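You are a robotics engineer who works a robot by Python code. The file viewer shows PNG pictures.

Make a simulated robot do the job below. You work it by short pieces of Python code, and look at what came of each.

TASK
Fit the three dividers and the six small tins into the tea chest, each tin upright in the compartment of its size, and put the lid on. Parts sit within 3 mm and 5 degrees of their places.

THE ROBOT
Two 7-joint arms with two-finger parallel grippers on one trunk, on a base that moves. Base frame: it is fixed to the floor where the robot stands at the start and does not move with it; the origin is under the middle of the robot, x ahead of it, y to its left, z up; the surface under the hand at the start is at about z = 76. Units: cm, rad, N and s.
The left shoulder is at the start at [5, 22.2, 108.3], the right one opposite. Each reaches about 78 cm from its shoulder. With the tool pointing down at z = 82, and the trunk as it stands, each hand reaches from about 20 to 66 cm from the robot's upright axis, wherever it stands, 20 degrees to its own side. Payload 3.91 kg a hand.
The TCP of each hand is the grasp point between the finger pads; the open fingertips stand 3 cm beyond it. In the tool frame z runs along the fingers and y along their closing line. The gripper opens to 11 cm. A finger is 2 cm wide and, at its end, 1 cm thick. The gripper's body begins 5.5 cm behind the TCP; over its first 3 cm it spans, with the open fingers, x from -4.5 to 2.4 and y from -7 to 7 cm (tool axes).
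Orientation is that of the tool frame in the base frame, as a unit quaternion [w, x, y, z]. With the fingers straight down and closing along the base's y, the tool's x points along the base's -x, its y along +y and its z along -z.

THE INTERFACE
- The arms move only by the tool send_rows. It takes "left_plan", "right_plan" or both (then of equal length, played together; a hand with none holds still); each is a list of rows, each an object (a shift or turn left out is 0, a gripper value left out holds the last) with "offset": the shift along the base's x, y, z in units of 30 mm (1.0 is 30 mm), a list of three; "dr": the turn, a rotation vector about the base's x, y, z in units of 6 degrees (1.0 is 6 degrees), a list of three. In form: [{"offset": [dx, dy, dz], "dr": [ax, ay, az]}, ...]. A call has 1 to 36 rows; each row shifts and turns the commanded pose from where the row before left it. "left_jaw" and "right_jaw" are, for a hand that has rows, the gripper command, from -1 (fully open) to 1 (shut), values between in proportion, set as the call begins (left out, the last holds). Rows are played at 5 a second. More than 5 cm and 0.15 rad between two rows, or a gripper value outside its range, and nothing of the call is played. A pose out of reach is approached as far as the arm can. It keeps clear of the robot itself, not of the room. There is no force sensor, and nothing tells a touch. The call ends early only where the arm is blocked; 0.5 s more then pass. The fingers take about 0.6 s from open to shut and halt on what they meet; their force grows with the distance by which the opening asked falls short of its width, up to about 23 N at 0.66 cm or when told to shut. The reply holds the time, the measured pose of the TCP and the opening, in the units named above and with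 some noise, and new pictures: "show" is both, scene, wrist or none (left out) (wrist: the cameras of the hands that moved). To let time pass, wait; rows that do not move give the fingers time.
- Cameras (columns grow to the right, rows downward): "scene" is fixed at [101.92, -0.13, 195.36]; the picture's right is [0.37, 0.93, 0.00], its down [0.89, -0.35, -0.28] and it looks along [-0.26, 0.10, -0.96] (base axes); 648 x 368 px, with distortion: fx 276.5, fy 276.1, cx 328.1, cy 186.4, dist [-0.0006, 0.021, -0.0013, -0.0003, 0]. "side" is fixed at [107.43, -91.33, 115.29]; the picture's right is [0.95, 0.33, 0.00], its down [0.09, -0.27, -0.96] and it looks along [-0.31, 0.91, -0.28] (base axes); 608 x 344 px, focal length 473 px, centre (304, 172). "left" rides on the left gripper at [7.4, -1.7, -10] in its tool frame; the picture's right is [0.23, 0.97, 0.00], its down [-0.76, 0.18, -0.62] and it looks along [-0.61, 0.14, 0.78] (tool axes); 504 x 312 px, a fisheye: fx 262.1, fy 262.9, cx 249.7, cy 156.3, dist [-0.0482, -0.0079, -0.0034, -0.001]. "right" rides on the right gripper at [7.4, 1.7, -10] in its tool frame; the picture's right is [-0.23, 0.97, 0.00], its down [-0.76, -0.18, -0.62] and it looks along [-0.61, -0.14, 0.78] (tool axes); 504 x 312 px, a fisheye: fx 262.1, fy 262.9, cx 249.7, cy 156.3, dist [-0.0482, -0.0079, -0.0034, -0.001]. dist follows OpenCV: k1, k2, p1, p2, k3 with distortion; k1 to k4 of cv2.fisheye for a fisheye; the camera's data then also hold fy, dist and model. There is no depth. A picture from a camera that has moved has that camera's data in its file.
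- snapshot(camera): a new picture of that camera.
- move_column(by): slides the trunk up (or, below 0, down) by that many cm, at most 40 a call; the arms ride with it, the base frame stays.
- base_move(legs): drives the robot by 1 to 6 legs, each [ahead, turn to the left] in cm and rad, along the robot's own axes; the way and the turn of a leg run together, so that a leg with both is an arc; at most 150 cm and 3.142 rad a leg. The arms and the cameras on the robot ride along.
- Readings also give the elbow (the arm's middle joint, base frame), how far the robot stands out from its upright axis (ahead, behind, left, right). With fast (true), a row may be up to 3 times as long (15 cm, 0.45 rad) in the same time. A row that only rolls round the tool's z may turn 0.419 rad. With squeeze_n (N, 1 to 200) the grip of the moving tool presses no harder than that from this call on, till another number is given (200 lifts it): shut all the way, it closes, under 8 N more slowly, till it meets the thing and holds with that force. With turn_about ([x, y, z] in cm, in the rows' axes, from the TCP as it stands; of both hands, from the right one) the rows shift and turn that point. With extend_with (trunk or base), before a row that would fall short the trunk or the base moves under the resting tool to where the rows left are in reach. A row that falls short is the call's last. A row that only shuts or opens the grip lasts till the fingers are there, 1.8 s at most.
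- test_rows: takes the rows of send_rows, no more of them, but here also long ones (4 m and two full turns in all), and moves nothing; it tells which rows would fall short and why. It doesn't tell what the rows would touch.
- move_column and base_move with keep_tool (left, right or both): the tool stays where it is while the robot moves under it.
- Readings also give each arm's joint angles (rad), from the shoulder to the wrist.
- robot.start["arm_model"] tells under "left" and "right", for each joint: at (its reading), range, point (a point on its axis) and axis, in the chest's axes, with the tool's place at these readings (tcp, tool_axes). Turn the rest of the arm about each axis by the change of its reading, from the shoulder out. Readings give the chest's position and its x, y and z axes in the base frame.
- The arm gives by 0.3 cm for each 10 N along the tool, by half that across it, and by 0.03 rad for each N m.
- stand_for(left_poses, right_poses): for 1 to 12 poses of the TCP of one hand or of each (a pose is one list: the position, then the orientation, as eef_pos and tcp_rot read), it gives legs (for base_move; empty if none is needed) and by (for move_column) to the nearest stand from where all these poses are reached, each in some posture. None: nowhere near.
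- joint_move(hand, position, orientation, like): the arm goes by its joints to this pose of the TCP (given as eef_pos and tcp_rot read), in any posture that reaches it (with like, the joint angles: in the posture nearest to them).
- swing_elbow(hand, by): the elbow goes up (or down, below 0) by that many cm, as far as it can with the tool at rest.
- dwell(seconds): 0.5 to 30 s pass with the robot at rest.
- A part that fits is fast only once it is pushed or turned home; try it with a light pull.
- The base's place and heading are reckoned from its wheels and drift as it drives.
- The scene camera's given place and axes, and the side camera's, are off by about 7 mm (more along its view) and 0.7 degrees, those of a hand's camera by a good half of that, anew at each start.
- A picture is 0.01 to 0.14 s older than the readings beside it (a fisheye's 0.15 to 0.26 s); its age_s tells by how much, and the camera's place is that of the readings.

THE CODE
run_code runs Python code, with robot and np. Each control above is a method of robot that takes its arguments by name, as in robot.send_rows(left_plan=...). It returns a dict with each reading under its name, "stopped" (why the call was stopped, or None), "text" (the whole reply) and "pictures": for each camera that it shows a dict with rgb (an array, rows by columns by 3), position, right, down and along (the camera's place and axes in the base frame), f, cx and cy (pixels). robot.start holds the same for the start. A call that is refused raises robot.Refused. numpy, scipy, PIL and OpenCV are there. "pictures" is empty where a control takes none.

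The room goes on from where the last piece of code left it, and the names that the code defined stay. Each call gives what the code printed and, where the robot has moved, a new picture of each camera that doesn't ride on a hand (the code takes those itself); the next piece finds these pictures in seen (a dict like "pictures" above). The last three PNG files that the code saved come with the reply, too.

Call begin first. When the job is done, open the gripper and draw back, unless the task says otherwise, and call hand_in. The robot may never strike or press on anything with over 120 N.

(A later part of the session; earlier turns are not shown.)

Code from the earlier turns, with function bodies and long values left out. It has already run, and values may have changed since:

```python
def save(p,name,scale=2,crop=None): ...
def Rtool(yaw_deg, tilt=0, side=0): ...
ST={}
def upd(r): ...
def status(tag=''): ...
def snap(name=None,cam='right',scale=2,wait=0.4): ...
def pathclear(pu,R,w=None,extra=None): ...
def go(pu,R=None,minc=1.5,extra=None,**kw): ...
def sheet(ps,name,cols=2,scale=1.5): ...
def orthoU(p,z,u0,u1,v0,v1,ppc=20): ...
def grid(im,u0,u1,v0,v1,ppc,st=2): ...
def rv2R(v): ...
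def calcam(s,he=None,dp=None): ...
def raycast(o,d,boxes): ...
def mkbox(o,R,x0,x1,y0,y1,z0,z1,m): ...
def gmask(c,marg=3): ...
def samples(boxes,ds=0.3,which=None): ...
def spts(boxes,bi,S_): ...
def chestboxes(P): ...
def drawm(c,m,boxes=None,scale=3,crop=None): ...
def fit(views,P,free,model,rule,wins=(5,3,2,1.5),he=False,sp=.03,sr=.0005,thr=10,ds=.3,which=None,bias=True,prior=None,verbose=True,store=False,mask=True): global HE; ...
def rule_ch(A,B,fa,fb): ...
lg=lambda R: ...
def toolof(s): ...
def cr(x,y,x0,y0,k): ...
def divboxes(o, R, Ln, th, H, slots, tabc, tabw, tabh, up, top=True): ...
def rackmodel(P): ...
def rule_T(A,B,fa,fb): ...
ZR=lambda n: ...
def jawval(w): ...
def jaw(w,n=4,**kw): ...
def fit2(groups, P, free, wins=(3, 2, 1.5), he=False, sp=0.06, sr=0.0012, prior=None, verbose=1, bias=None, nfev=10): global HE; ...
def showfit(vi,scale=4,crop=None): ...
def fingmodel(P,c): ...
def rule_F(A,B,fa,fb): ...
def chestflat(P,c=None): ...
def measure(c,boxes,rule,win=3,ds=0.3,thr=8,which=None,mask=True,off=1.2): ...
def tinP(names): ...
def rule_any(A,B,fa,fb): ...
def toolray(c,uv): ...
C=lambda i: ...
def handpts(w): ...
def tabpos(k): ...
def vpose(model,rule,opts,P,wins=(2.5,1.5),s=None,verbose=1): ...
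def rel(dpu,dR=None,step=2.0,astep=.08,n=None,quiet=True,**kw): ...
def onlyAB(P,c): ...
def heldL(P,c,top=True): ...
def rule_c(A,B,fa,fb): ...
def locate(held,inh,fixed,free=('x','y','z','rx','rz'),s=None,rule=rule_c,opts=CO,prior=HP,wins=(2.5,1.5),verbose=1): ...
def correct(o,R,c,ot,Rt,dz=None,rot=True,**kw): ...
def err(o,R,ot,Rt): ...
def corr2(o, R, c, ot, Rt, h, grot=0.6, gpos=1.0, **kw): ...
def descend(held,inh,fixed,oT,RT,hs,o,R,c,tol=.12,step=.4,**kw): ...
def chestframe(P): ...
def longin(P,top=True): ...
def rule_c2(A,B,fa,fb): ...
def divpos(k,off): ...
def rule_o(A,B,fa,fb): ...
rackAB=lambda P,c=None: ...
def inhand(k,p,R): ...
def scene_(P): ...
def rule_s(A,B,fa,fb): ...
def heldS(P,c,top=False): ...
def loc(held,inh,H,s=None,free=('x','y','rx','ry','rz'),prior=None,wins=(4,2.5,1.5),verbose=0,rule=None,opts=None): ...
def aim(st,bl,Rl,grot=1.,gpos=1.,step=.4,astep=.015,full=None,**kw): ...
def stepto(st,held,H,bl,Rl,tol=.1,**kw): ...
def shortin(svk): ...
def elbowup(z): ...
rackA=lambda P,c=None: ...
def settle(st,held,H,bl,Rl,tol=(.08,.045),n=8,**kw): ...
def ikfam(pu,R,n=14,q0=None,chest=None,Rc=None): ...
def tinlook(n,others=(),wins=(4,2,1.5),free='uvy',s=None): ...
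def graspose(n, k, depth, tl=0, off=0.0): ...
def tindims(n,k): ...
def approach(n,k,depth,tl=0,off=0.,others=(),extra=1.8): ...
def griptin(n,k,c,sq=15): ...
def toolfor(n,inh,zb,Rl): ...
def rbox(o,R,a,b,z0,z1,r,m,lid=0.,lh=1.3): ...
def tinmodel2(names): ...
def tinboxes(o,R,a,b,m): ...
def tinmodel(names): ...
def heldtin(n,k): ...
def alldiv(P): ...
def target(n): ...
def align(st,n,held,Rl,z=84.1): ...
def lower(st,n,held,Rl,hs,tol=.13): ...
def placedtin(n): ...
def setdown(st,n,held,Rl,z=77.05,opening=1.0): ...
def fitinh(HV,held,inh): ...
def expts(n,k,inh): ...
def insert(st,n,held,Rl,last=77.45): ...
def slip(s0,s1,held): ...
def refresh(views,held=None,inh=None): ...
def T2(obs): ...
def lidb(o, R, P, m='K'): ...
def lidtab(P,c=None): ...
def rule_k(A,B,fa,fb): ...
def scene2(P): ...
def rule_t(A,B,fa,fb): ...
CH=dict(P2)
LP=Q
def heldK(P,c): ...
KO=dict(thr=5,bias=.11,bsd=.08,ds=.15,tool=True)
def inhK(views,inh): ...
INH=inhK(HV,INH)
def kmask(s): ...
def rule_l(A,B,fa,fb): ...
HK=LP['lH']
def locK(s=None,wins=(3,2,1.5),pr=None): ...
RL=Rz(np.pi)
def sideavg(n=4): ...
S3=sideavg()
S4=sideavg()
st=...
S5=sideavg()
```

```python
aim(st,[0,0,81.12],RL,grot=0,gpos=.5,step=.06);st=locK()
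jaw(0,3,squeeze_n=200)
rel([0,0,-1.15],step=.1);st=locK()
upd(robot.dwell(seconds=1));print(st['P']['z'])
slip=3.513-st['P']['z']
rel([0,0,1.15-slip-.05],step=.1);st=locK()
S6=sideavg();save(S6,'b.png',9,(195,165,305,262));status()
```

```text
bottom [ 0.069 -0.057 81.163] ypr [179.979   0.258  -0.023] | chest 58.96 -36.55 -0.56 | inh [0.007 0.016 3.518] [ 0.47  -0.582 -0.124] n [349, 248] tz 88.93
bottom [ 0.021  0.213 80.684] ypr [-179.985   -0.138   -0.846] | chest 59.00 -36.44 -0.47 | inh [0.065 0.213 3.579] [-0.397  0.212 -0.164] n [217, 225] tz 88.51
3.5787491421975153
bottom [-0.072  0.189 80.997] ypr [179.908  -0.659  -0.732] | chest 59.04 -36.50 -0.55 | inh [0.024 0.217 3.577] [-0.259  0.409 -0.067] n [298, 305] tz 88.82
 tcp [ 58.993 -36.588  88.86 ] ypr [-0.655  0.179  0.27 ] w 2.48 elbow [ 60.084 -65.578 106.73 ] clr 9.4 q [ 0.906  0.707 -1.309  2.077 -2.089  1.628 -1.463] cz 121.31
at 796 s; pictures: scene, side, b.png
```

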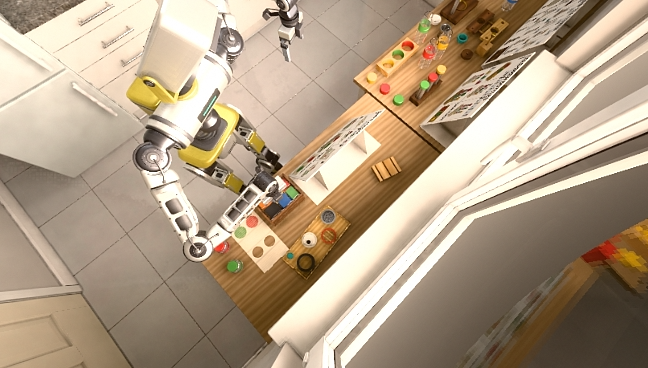

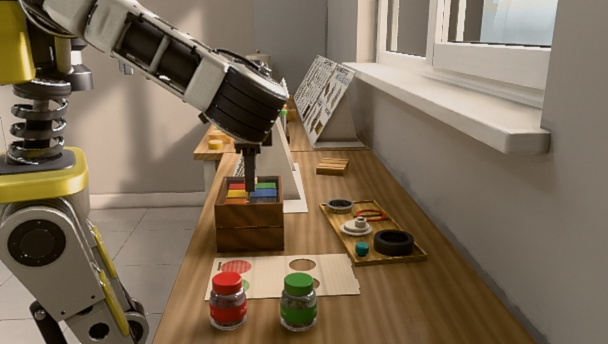

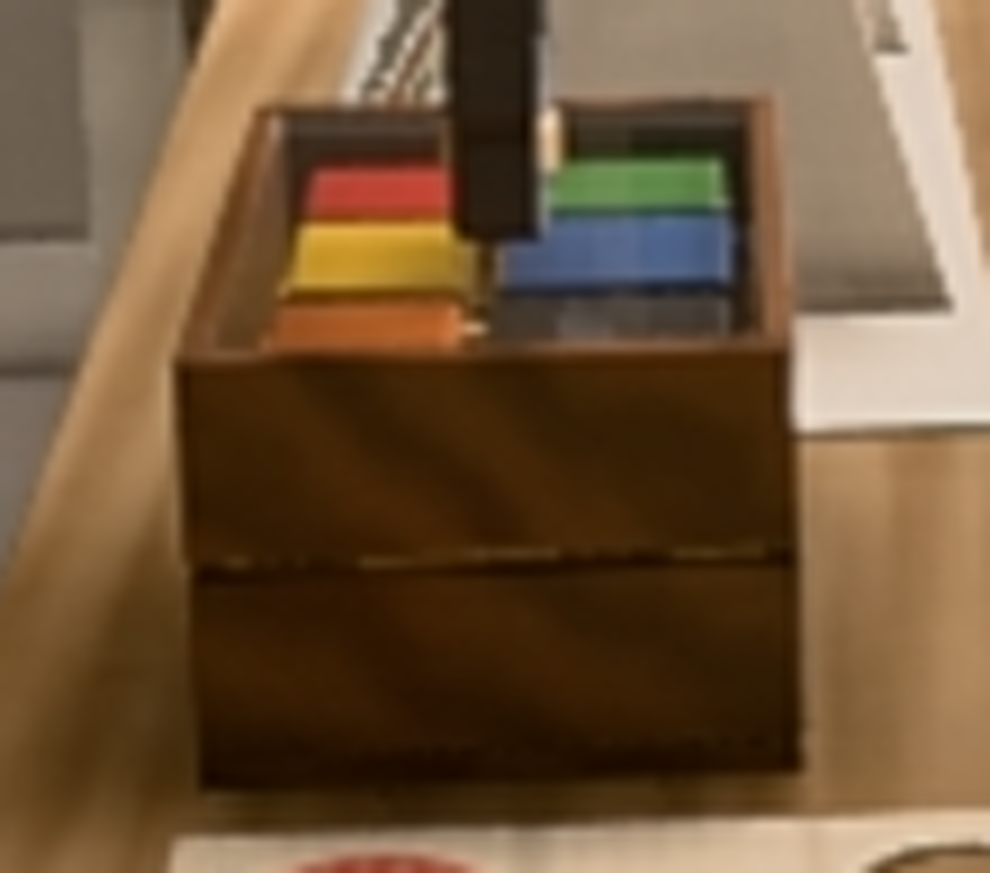

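```python
I2=dict(INH);I2['z']=3.15
s=snap();INH=fit2([([s],heldK,rule_k,dict(KO,mask=kmask(s)))],I2,['x','y','z','rx','ry','rz'],wins=(4,3,2,1.5),prior=dict(x=(None,.05),y=(None,.05),z=(None,.2),rx=(None,.005),ry=(None,.01),rz=(None,.005)))
st=locK(s);save(showfit(0,4,(70,0,410,215)),'a.png',1)
assert 81.2<st['bl'][2]<81.8
aim(st,[0,0,81.12],RL,grot=0,gpos=.4,step=.08);st=locK()
rel([0,0,-.35],step=.07);st=locK()
rel([0,0,.22],step=.07);st=locK()
S7=sideavg();save(S7,'b.png',9,(195,165,305,262));status()
```

```text
win 1.5 [(364, 0.242)] bias [0.129]
x=0.051(0.007) y=0.022(0.015) z=3.099(0.008) rx=0.008(0.002) ry=-0.007(0.002) rz=-0.002(0.001)
bottom [-0.045 -0.06  81.556] ypr [-179.97     0.105    0.092] | chest 59.13 -36.54 -0.65 | inh [0.05  0.031 3.095] [ 0.57  -0.35  -0.093] n [288, 248] tz 88.90
bottom [-0.005 -0.054 81.149] ypr [-179.964    0.103    0.007] | chest 59.07 -36.44 -0.56 | inh [0.051 0.024 3.095] [ 0.526 -0.393 -0.102] n [285, 234] tz 88.49
bottom [ 0.001 -0.055 81.146] ypr [-179.993    0.096    0.042] | chest 59.06 -36.44 -0.53 | inh [0.05  0.027 3.094] [ 0.555 -0.347 -0.102] n [284, 210] tz 88.49
bottom [-0.    -0.055 81.152] ypr [179.99    0.066   0.034] | chest 59.07 -36.44 -0.55 | inh [0.043 0.025 3.095] [ 0.545 -0.328 -0.063] n [288, 218] tz 88.50
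 tcp [ 59.151 -36.602  88.37 ] ypr [-0.655  0.179  0.27 ] w 2.48 elbow [ 60.08  -65.587 106.78 ] clr 9.2 q [ 0.901  0.707 -1.314  2.07  -2.098  1.62  -1.468] cz 121.31
at 802 s; pictures: scene, side, a.png, b.png
```

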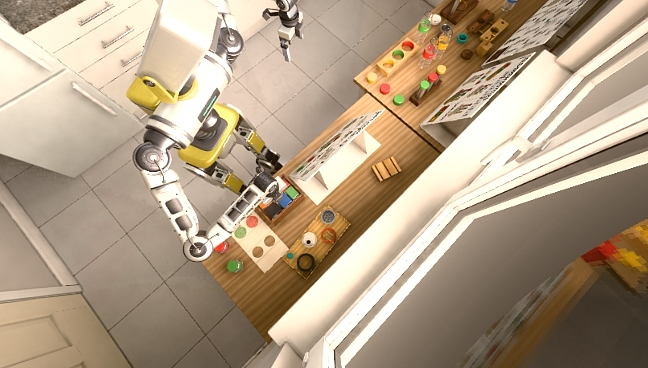

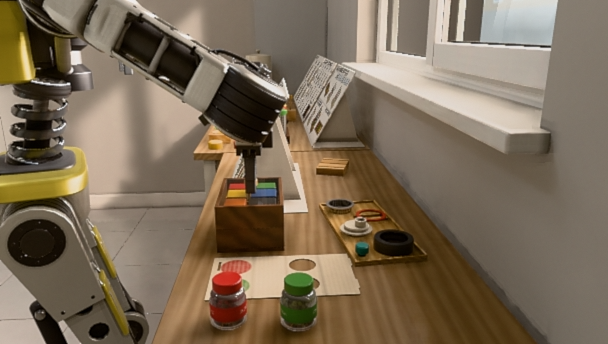

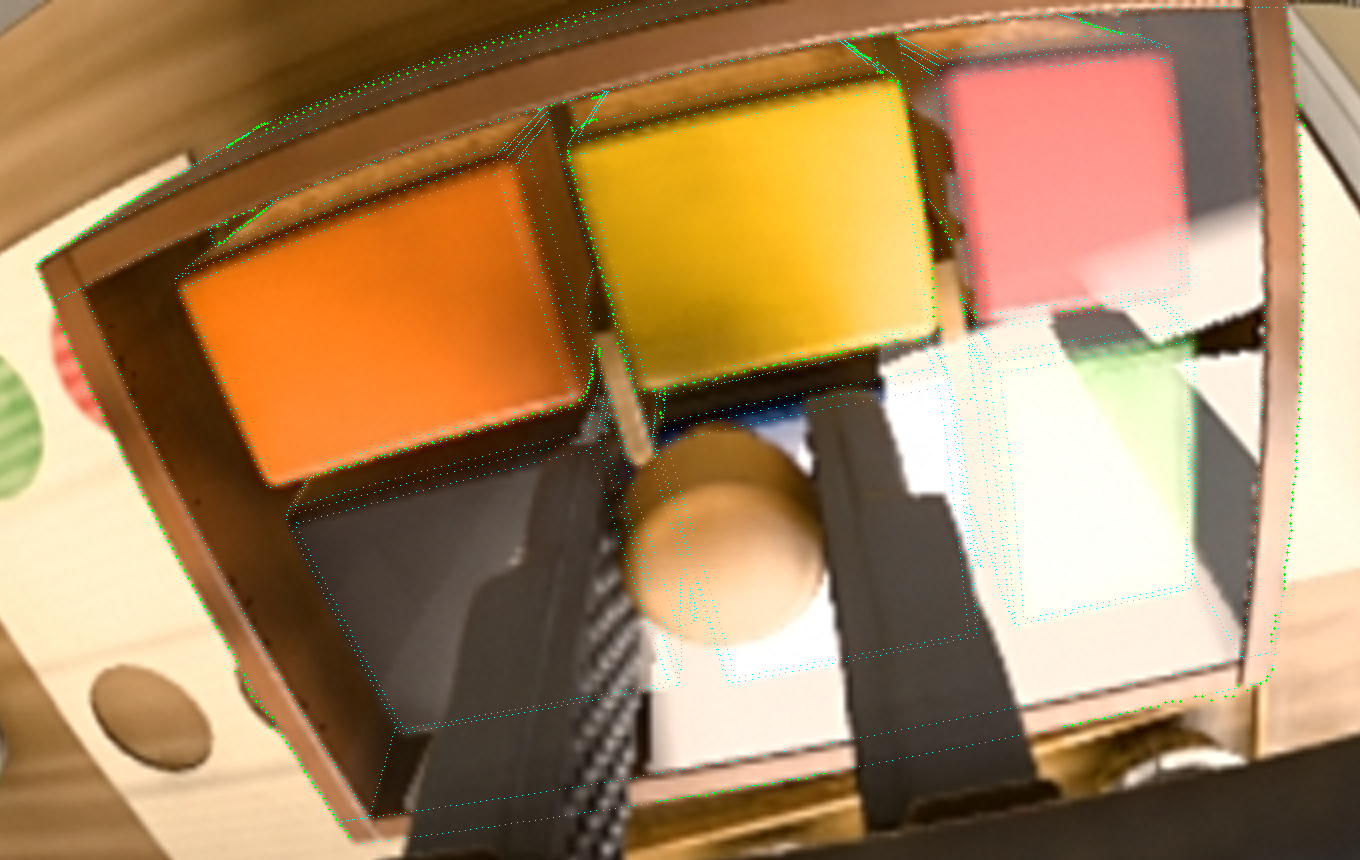

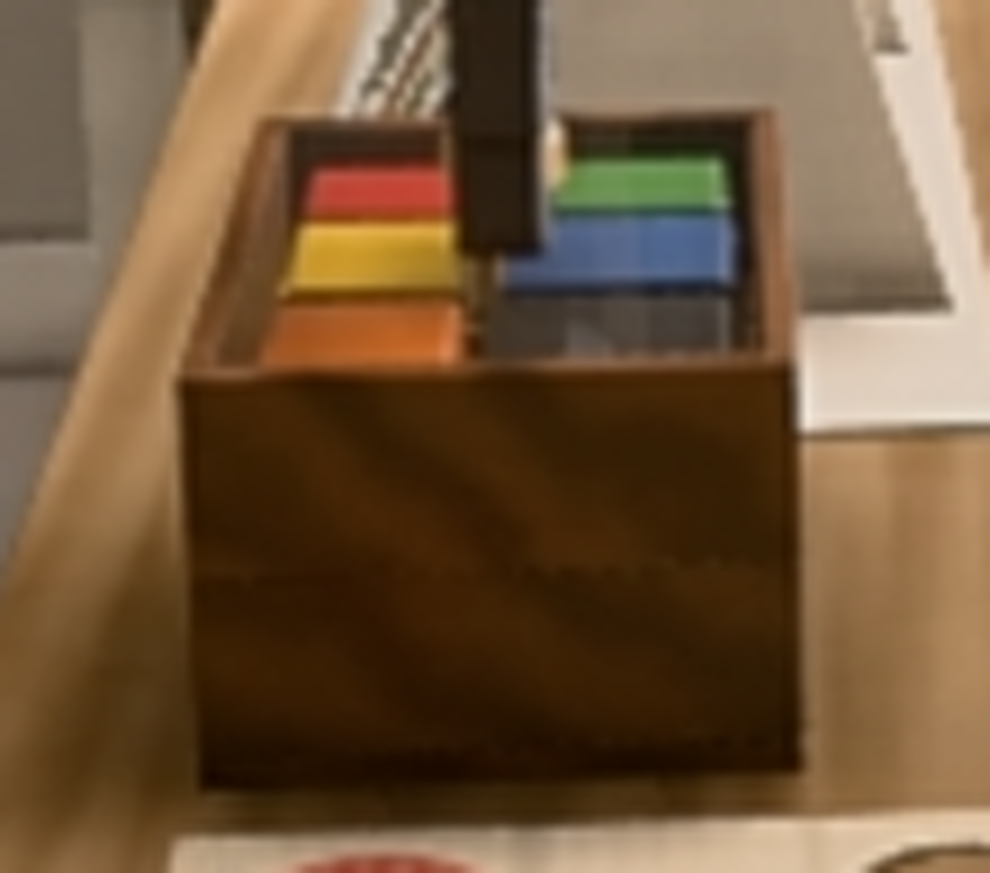

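```python
jaw(5,4);rel([0,0,7],step=.8)
go([56,-39,96.5],Rtool(0),quiet=True,jaw=-1);FV=[snap()]
go([53.5,-39,95],Rtool(0,18),quiet=False);FV.append(snap())
go([60,-41,97],Rtool(-80),quiet=True)
go([63.5,-41,96],Rtool(-175,12));FV.append(snap())
sheet(FV,'a.png',2,1.6)
```

```text
tcp [ 53.511 -38.839  95.14 ] ypr [ -0.411 -18.002   0.199] w 11.01 elbow [ 62.735 -63.219 111.47 ] clr 20.7 q [ 1.161  0.663 -1.604  2.489 -2.26   1.829 -0.99 ] cz 121.55
 tcp [ 63.396 -40.858  96.01 ] ypr [-174.773  -11.884    0.155] w 11.01 elbow [ 60.954 -68.518 111.51 ] clr 13.7 q [ 1.058  0.836 -1.168  1.963 -1.676  1.752  1.361] cz 121.29
at 816 s; pictures: scene, side, a.png
```

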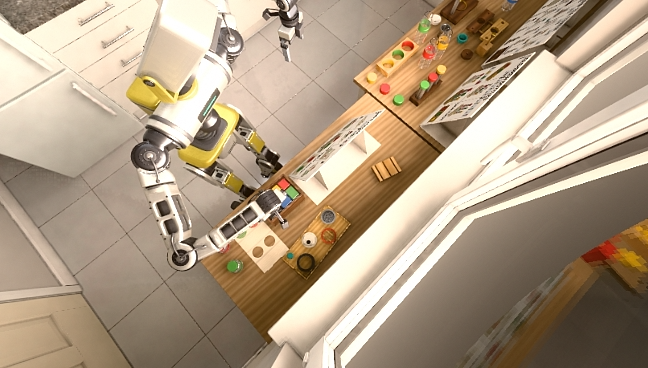

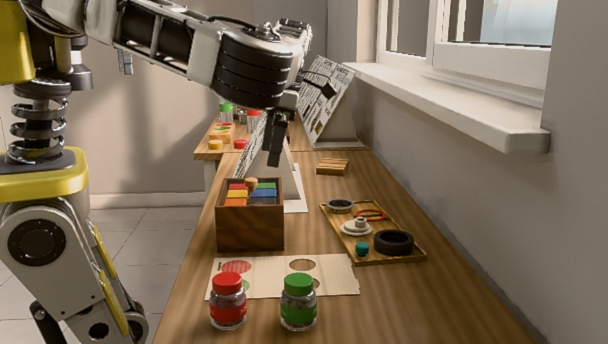

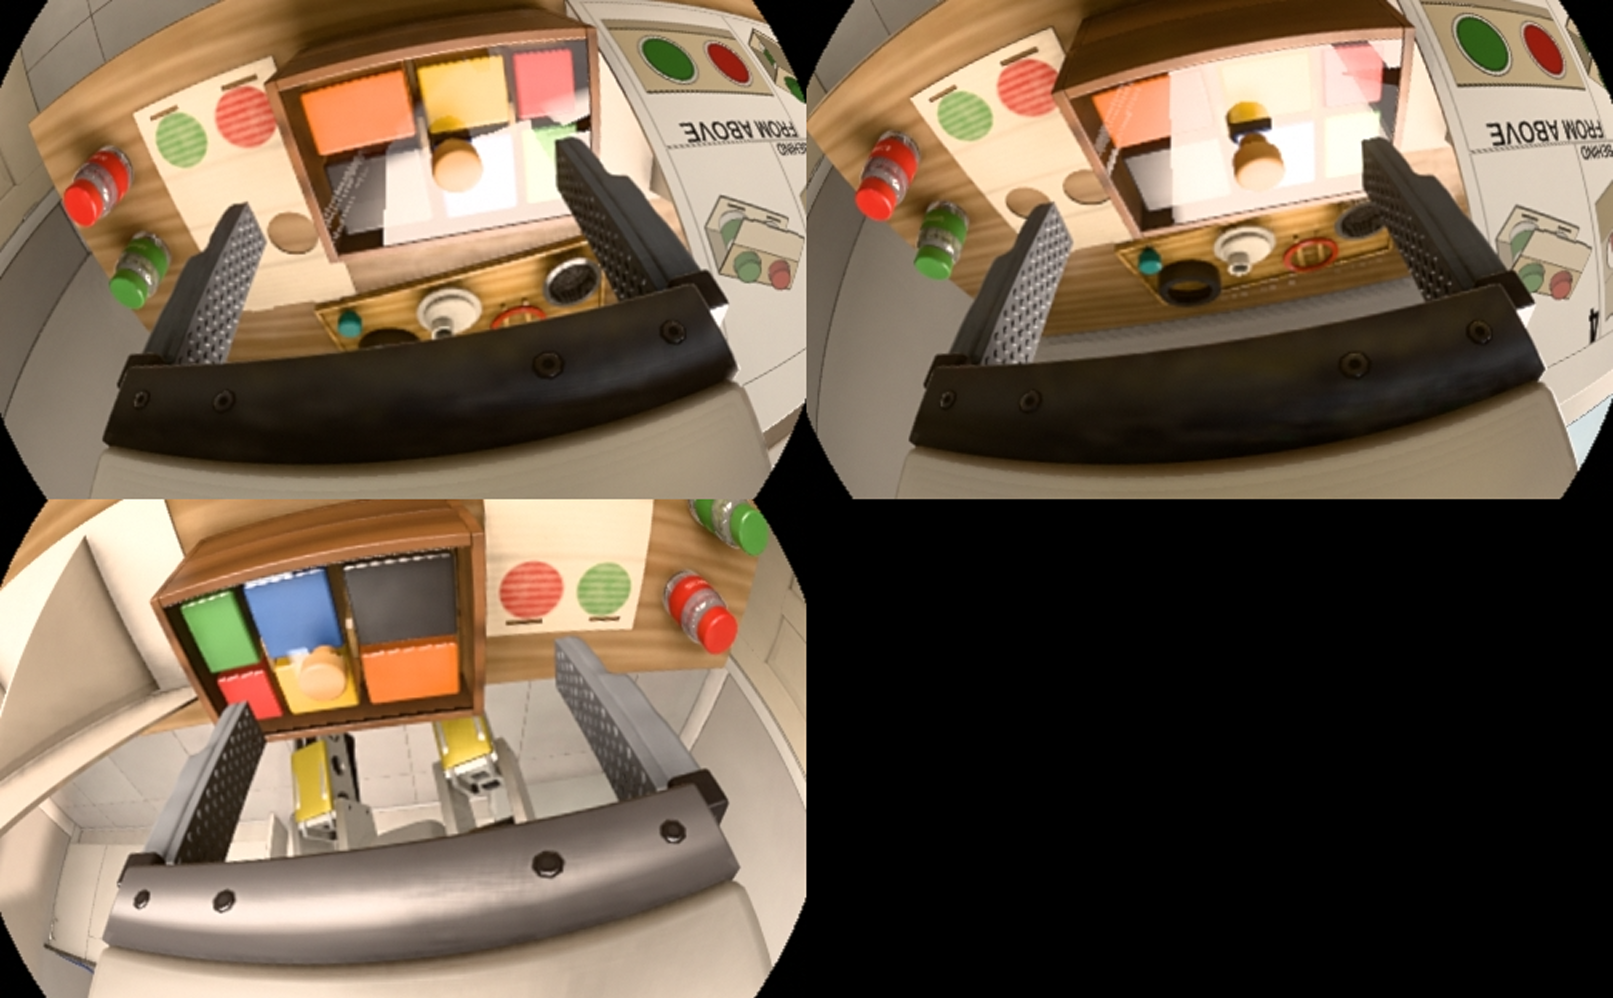

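```python
def lidon(P):
    o,R=chestframe(P);return lidb(o+R@np.array([P['kx'],P['ky'],P['kz']+HK]),R@rv2R([P['krx'],P['kry'],P['krz']]),LP)
P=dict(CH,kx=0,ky=-.05,kz=81.14,krx=0,kry=0,krz=0)
pr=dict(kx=(None,.3),ky=(None,.3),kz=(None,.3),krx=(0,.03),kry=(0,.03),krz=(0,.03),cu=(None,.2),cv=(None,.2),yaw=(None,.01))
P=fit2([(FV,lambda P,c:scene2(P)+lidon(P),lambda A,B,fa,fb:None if {A,B}=={'K','D'} else rule_l(A,B,fa,fb),dict(thr=7,bias=.1,bsd=.06,ds=.2))],P,list(pr),wins=(2.5,1.5),prior=pr)
print(np.degrees([P[k] for k in('krx','kry','krz')]))
go([62,-48,103],Rtool(-100),quiet=True)
go([58,-60,104],Rtool(-40))
upd(robot.dwell(seconds=2))
S8=sideavg();save(S8,'b.png',9,(195,165,305,262));save(FV[2],'a.png',4,(80,0,330,170))
print(ST['left_grip_width'],ST['right_grip_width'])
```

```text
win 1.5 [(1996, 0.259)] bias [-0.033]
kx=0.006(0.007) ky=-0.145(0.009) kz=81.148(0.010) krx=0.002(0.002) kry=-0.001(0.001) krz=-0.006(0.001) cu=59.059(0.036) cv=-36.535(0.035) yaw=-0.007(0.001)
[ 0.086 -0.059 -0.317]
 tcp [ 57.871 -60.035 104.14 ] ypr [-40.052   0.146   0.21 ] w 11.01 elbow [ 43.025 -84.723 124.7  ] clr 35.8 q [ 1.056  1.794 -1.023  2.487 -1.468  1.508 -1.342] cz 121.29
10.98 11.01
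at 824 s; pictures: scene, side, b.png, a.png
```

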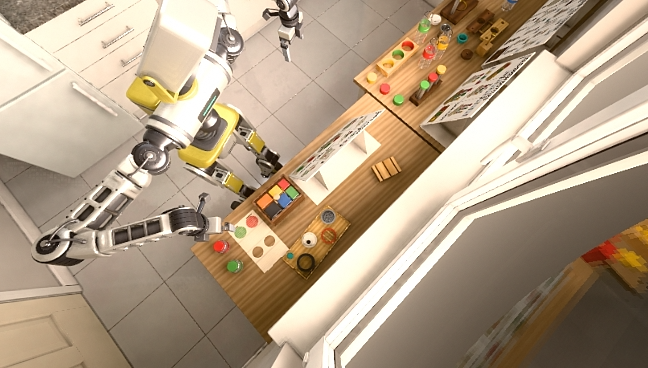

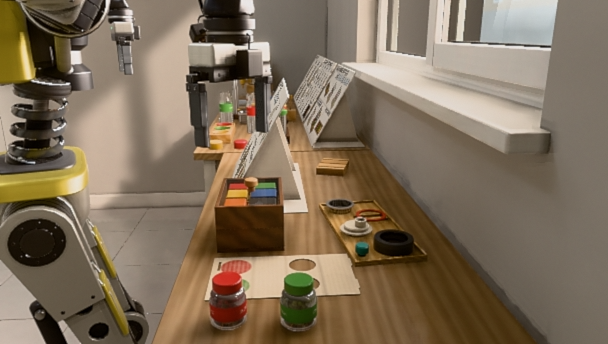

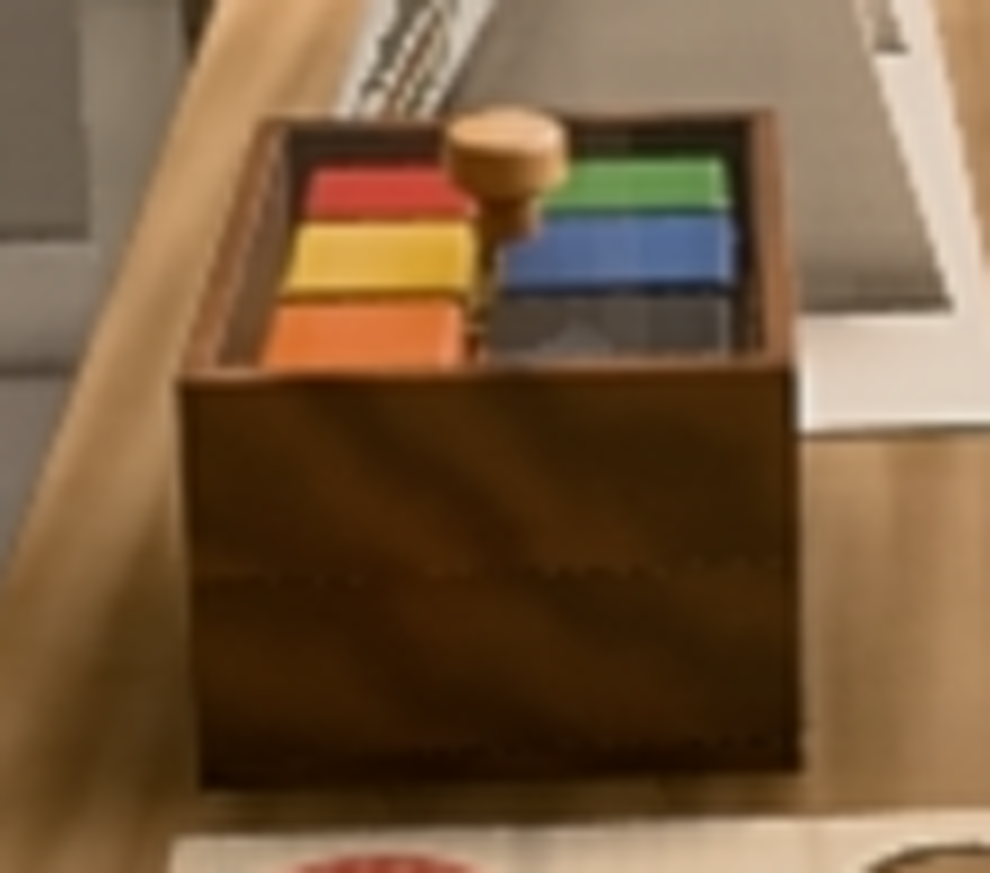

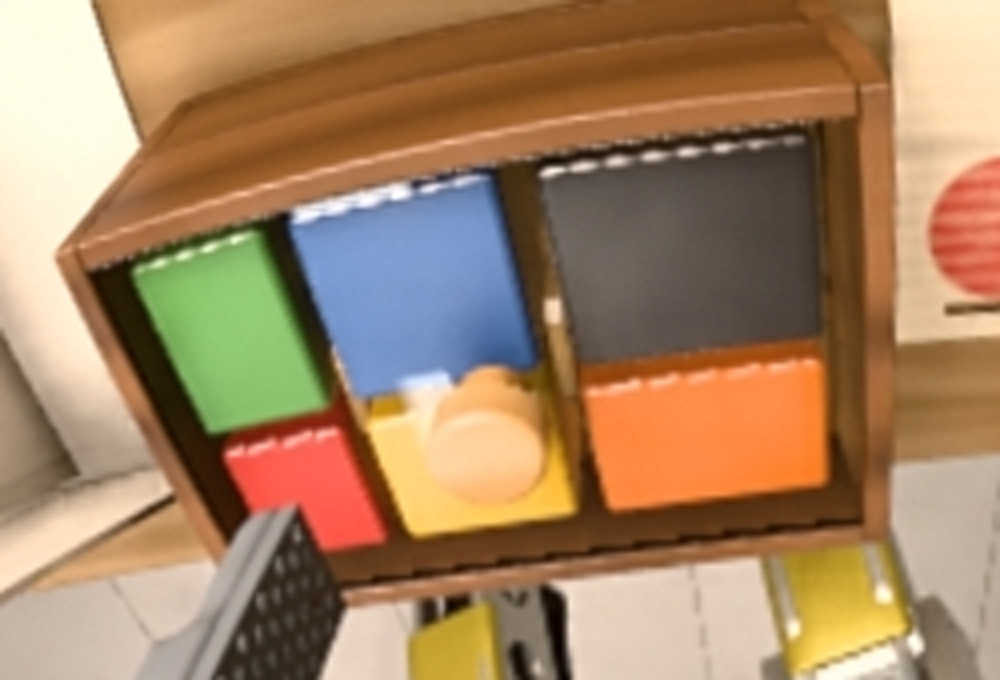

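Request:
hand_in()

```text
Handed in.
```

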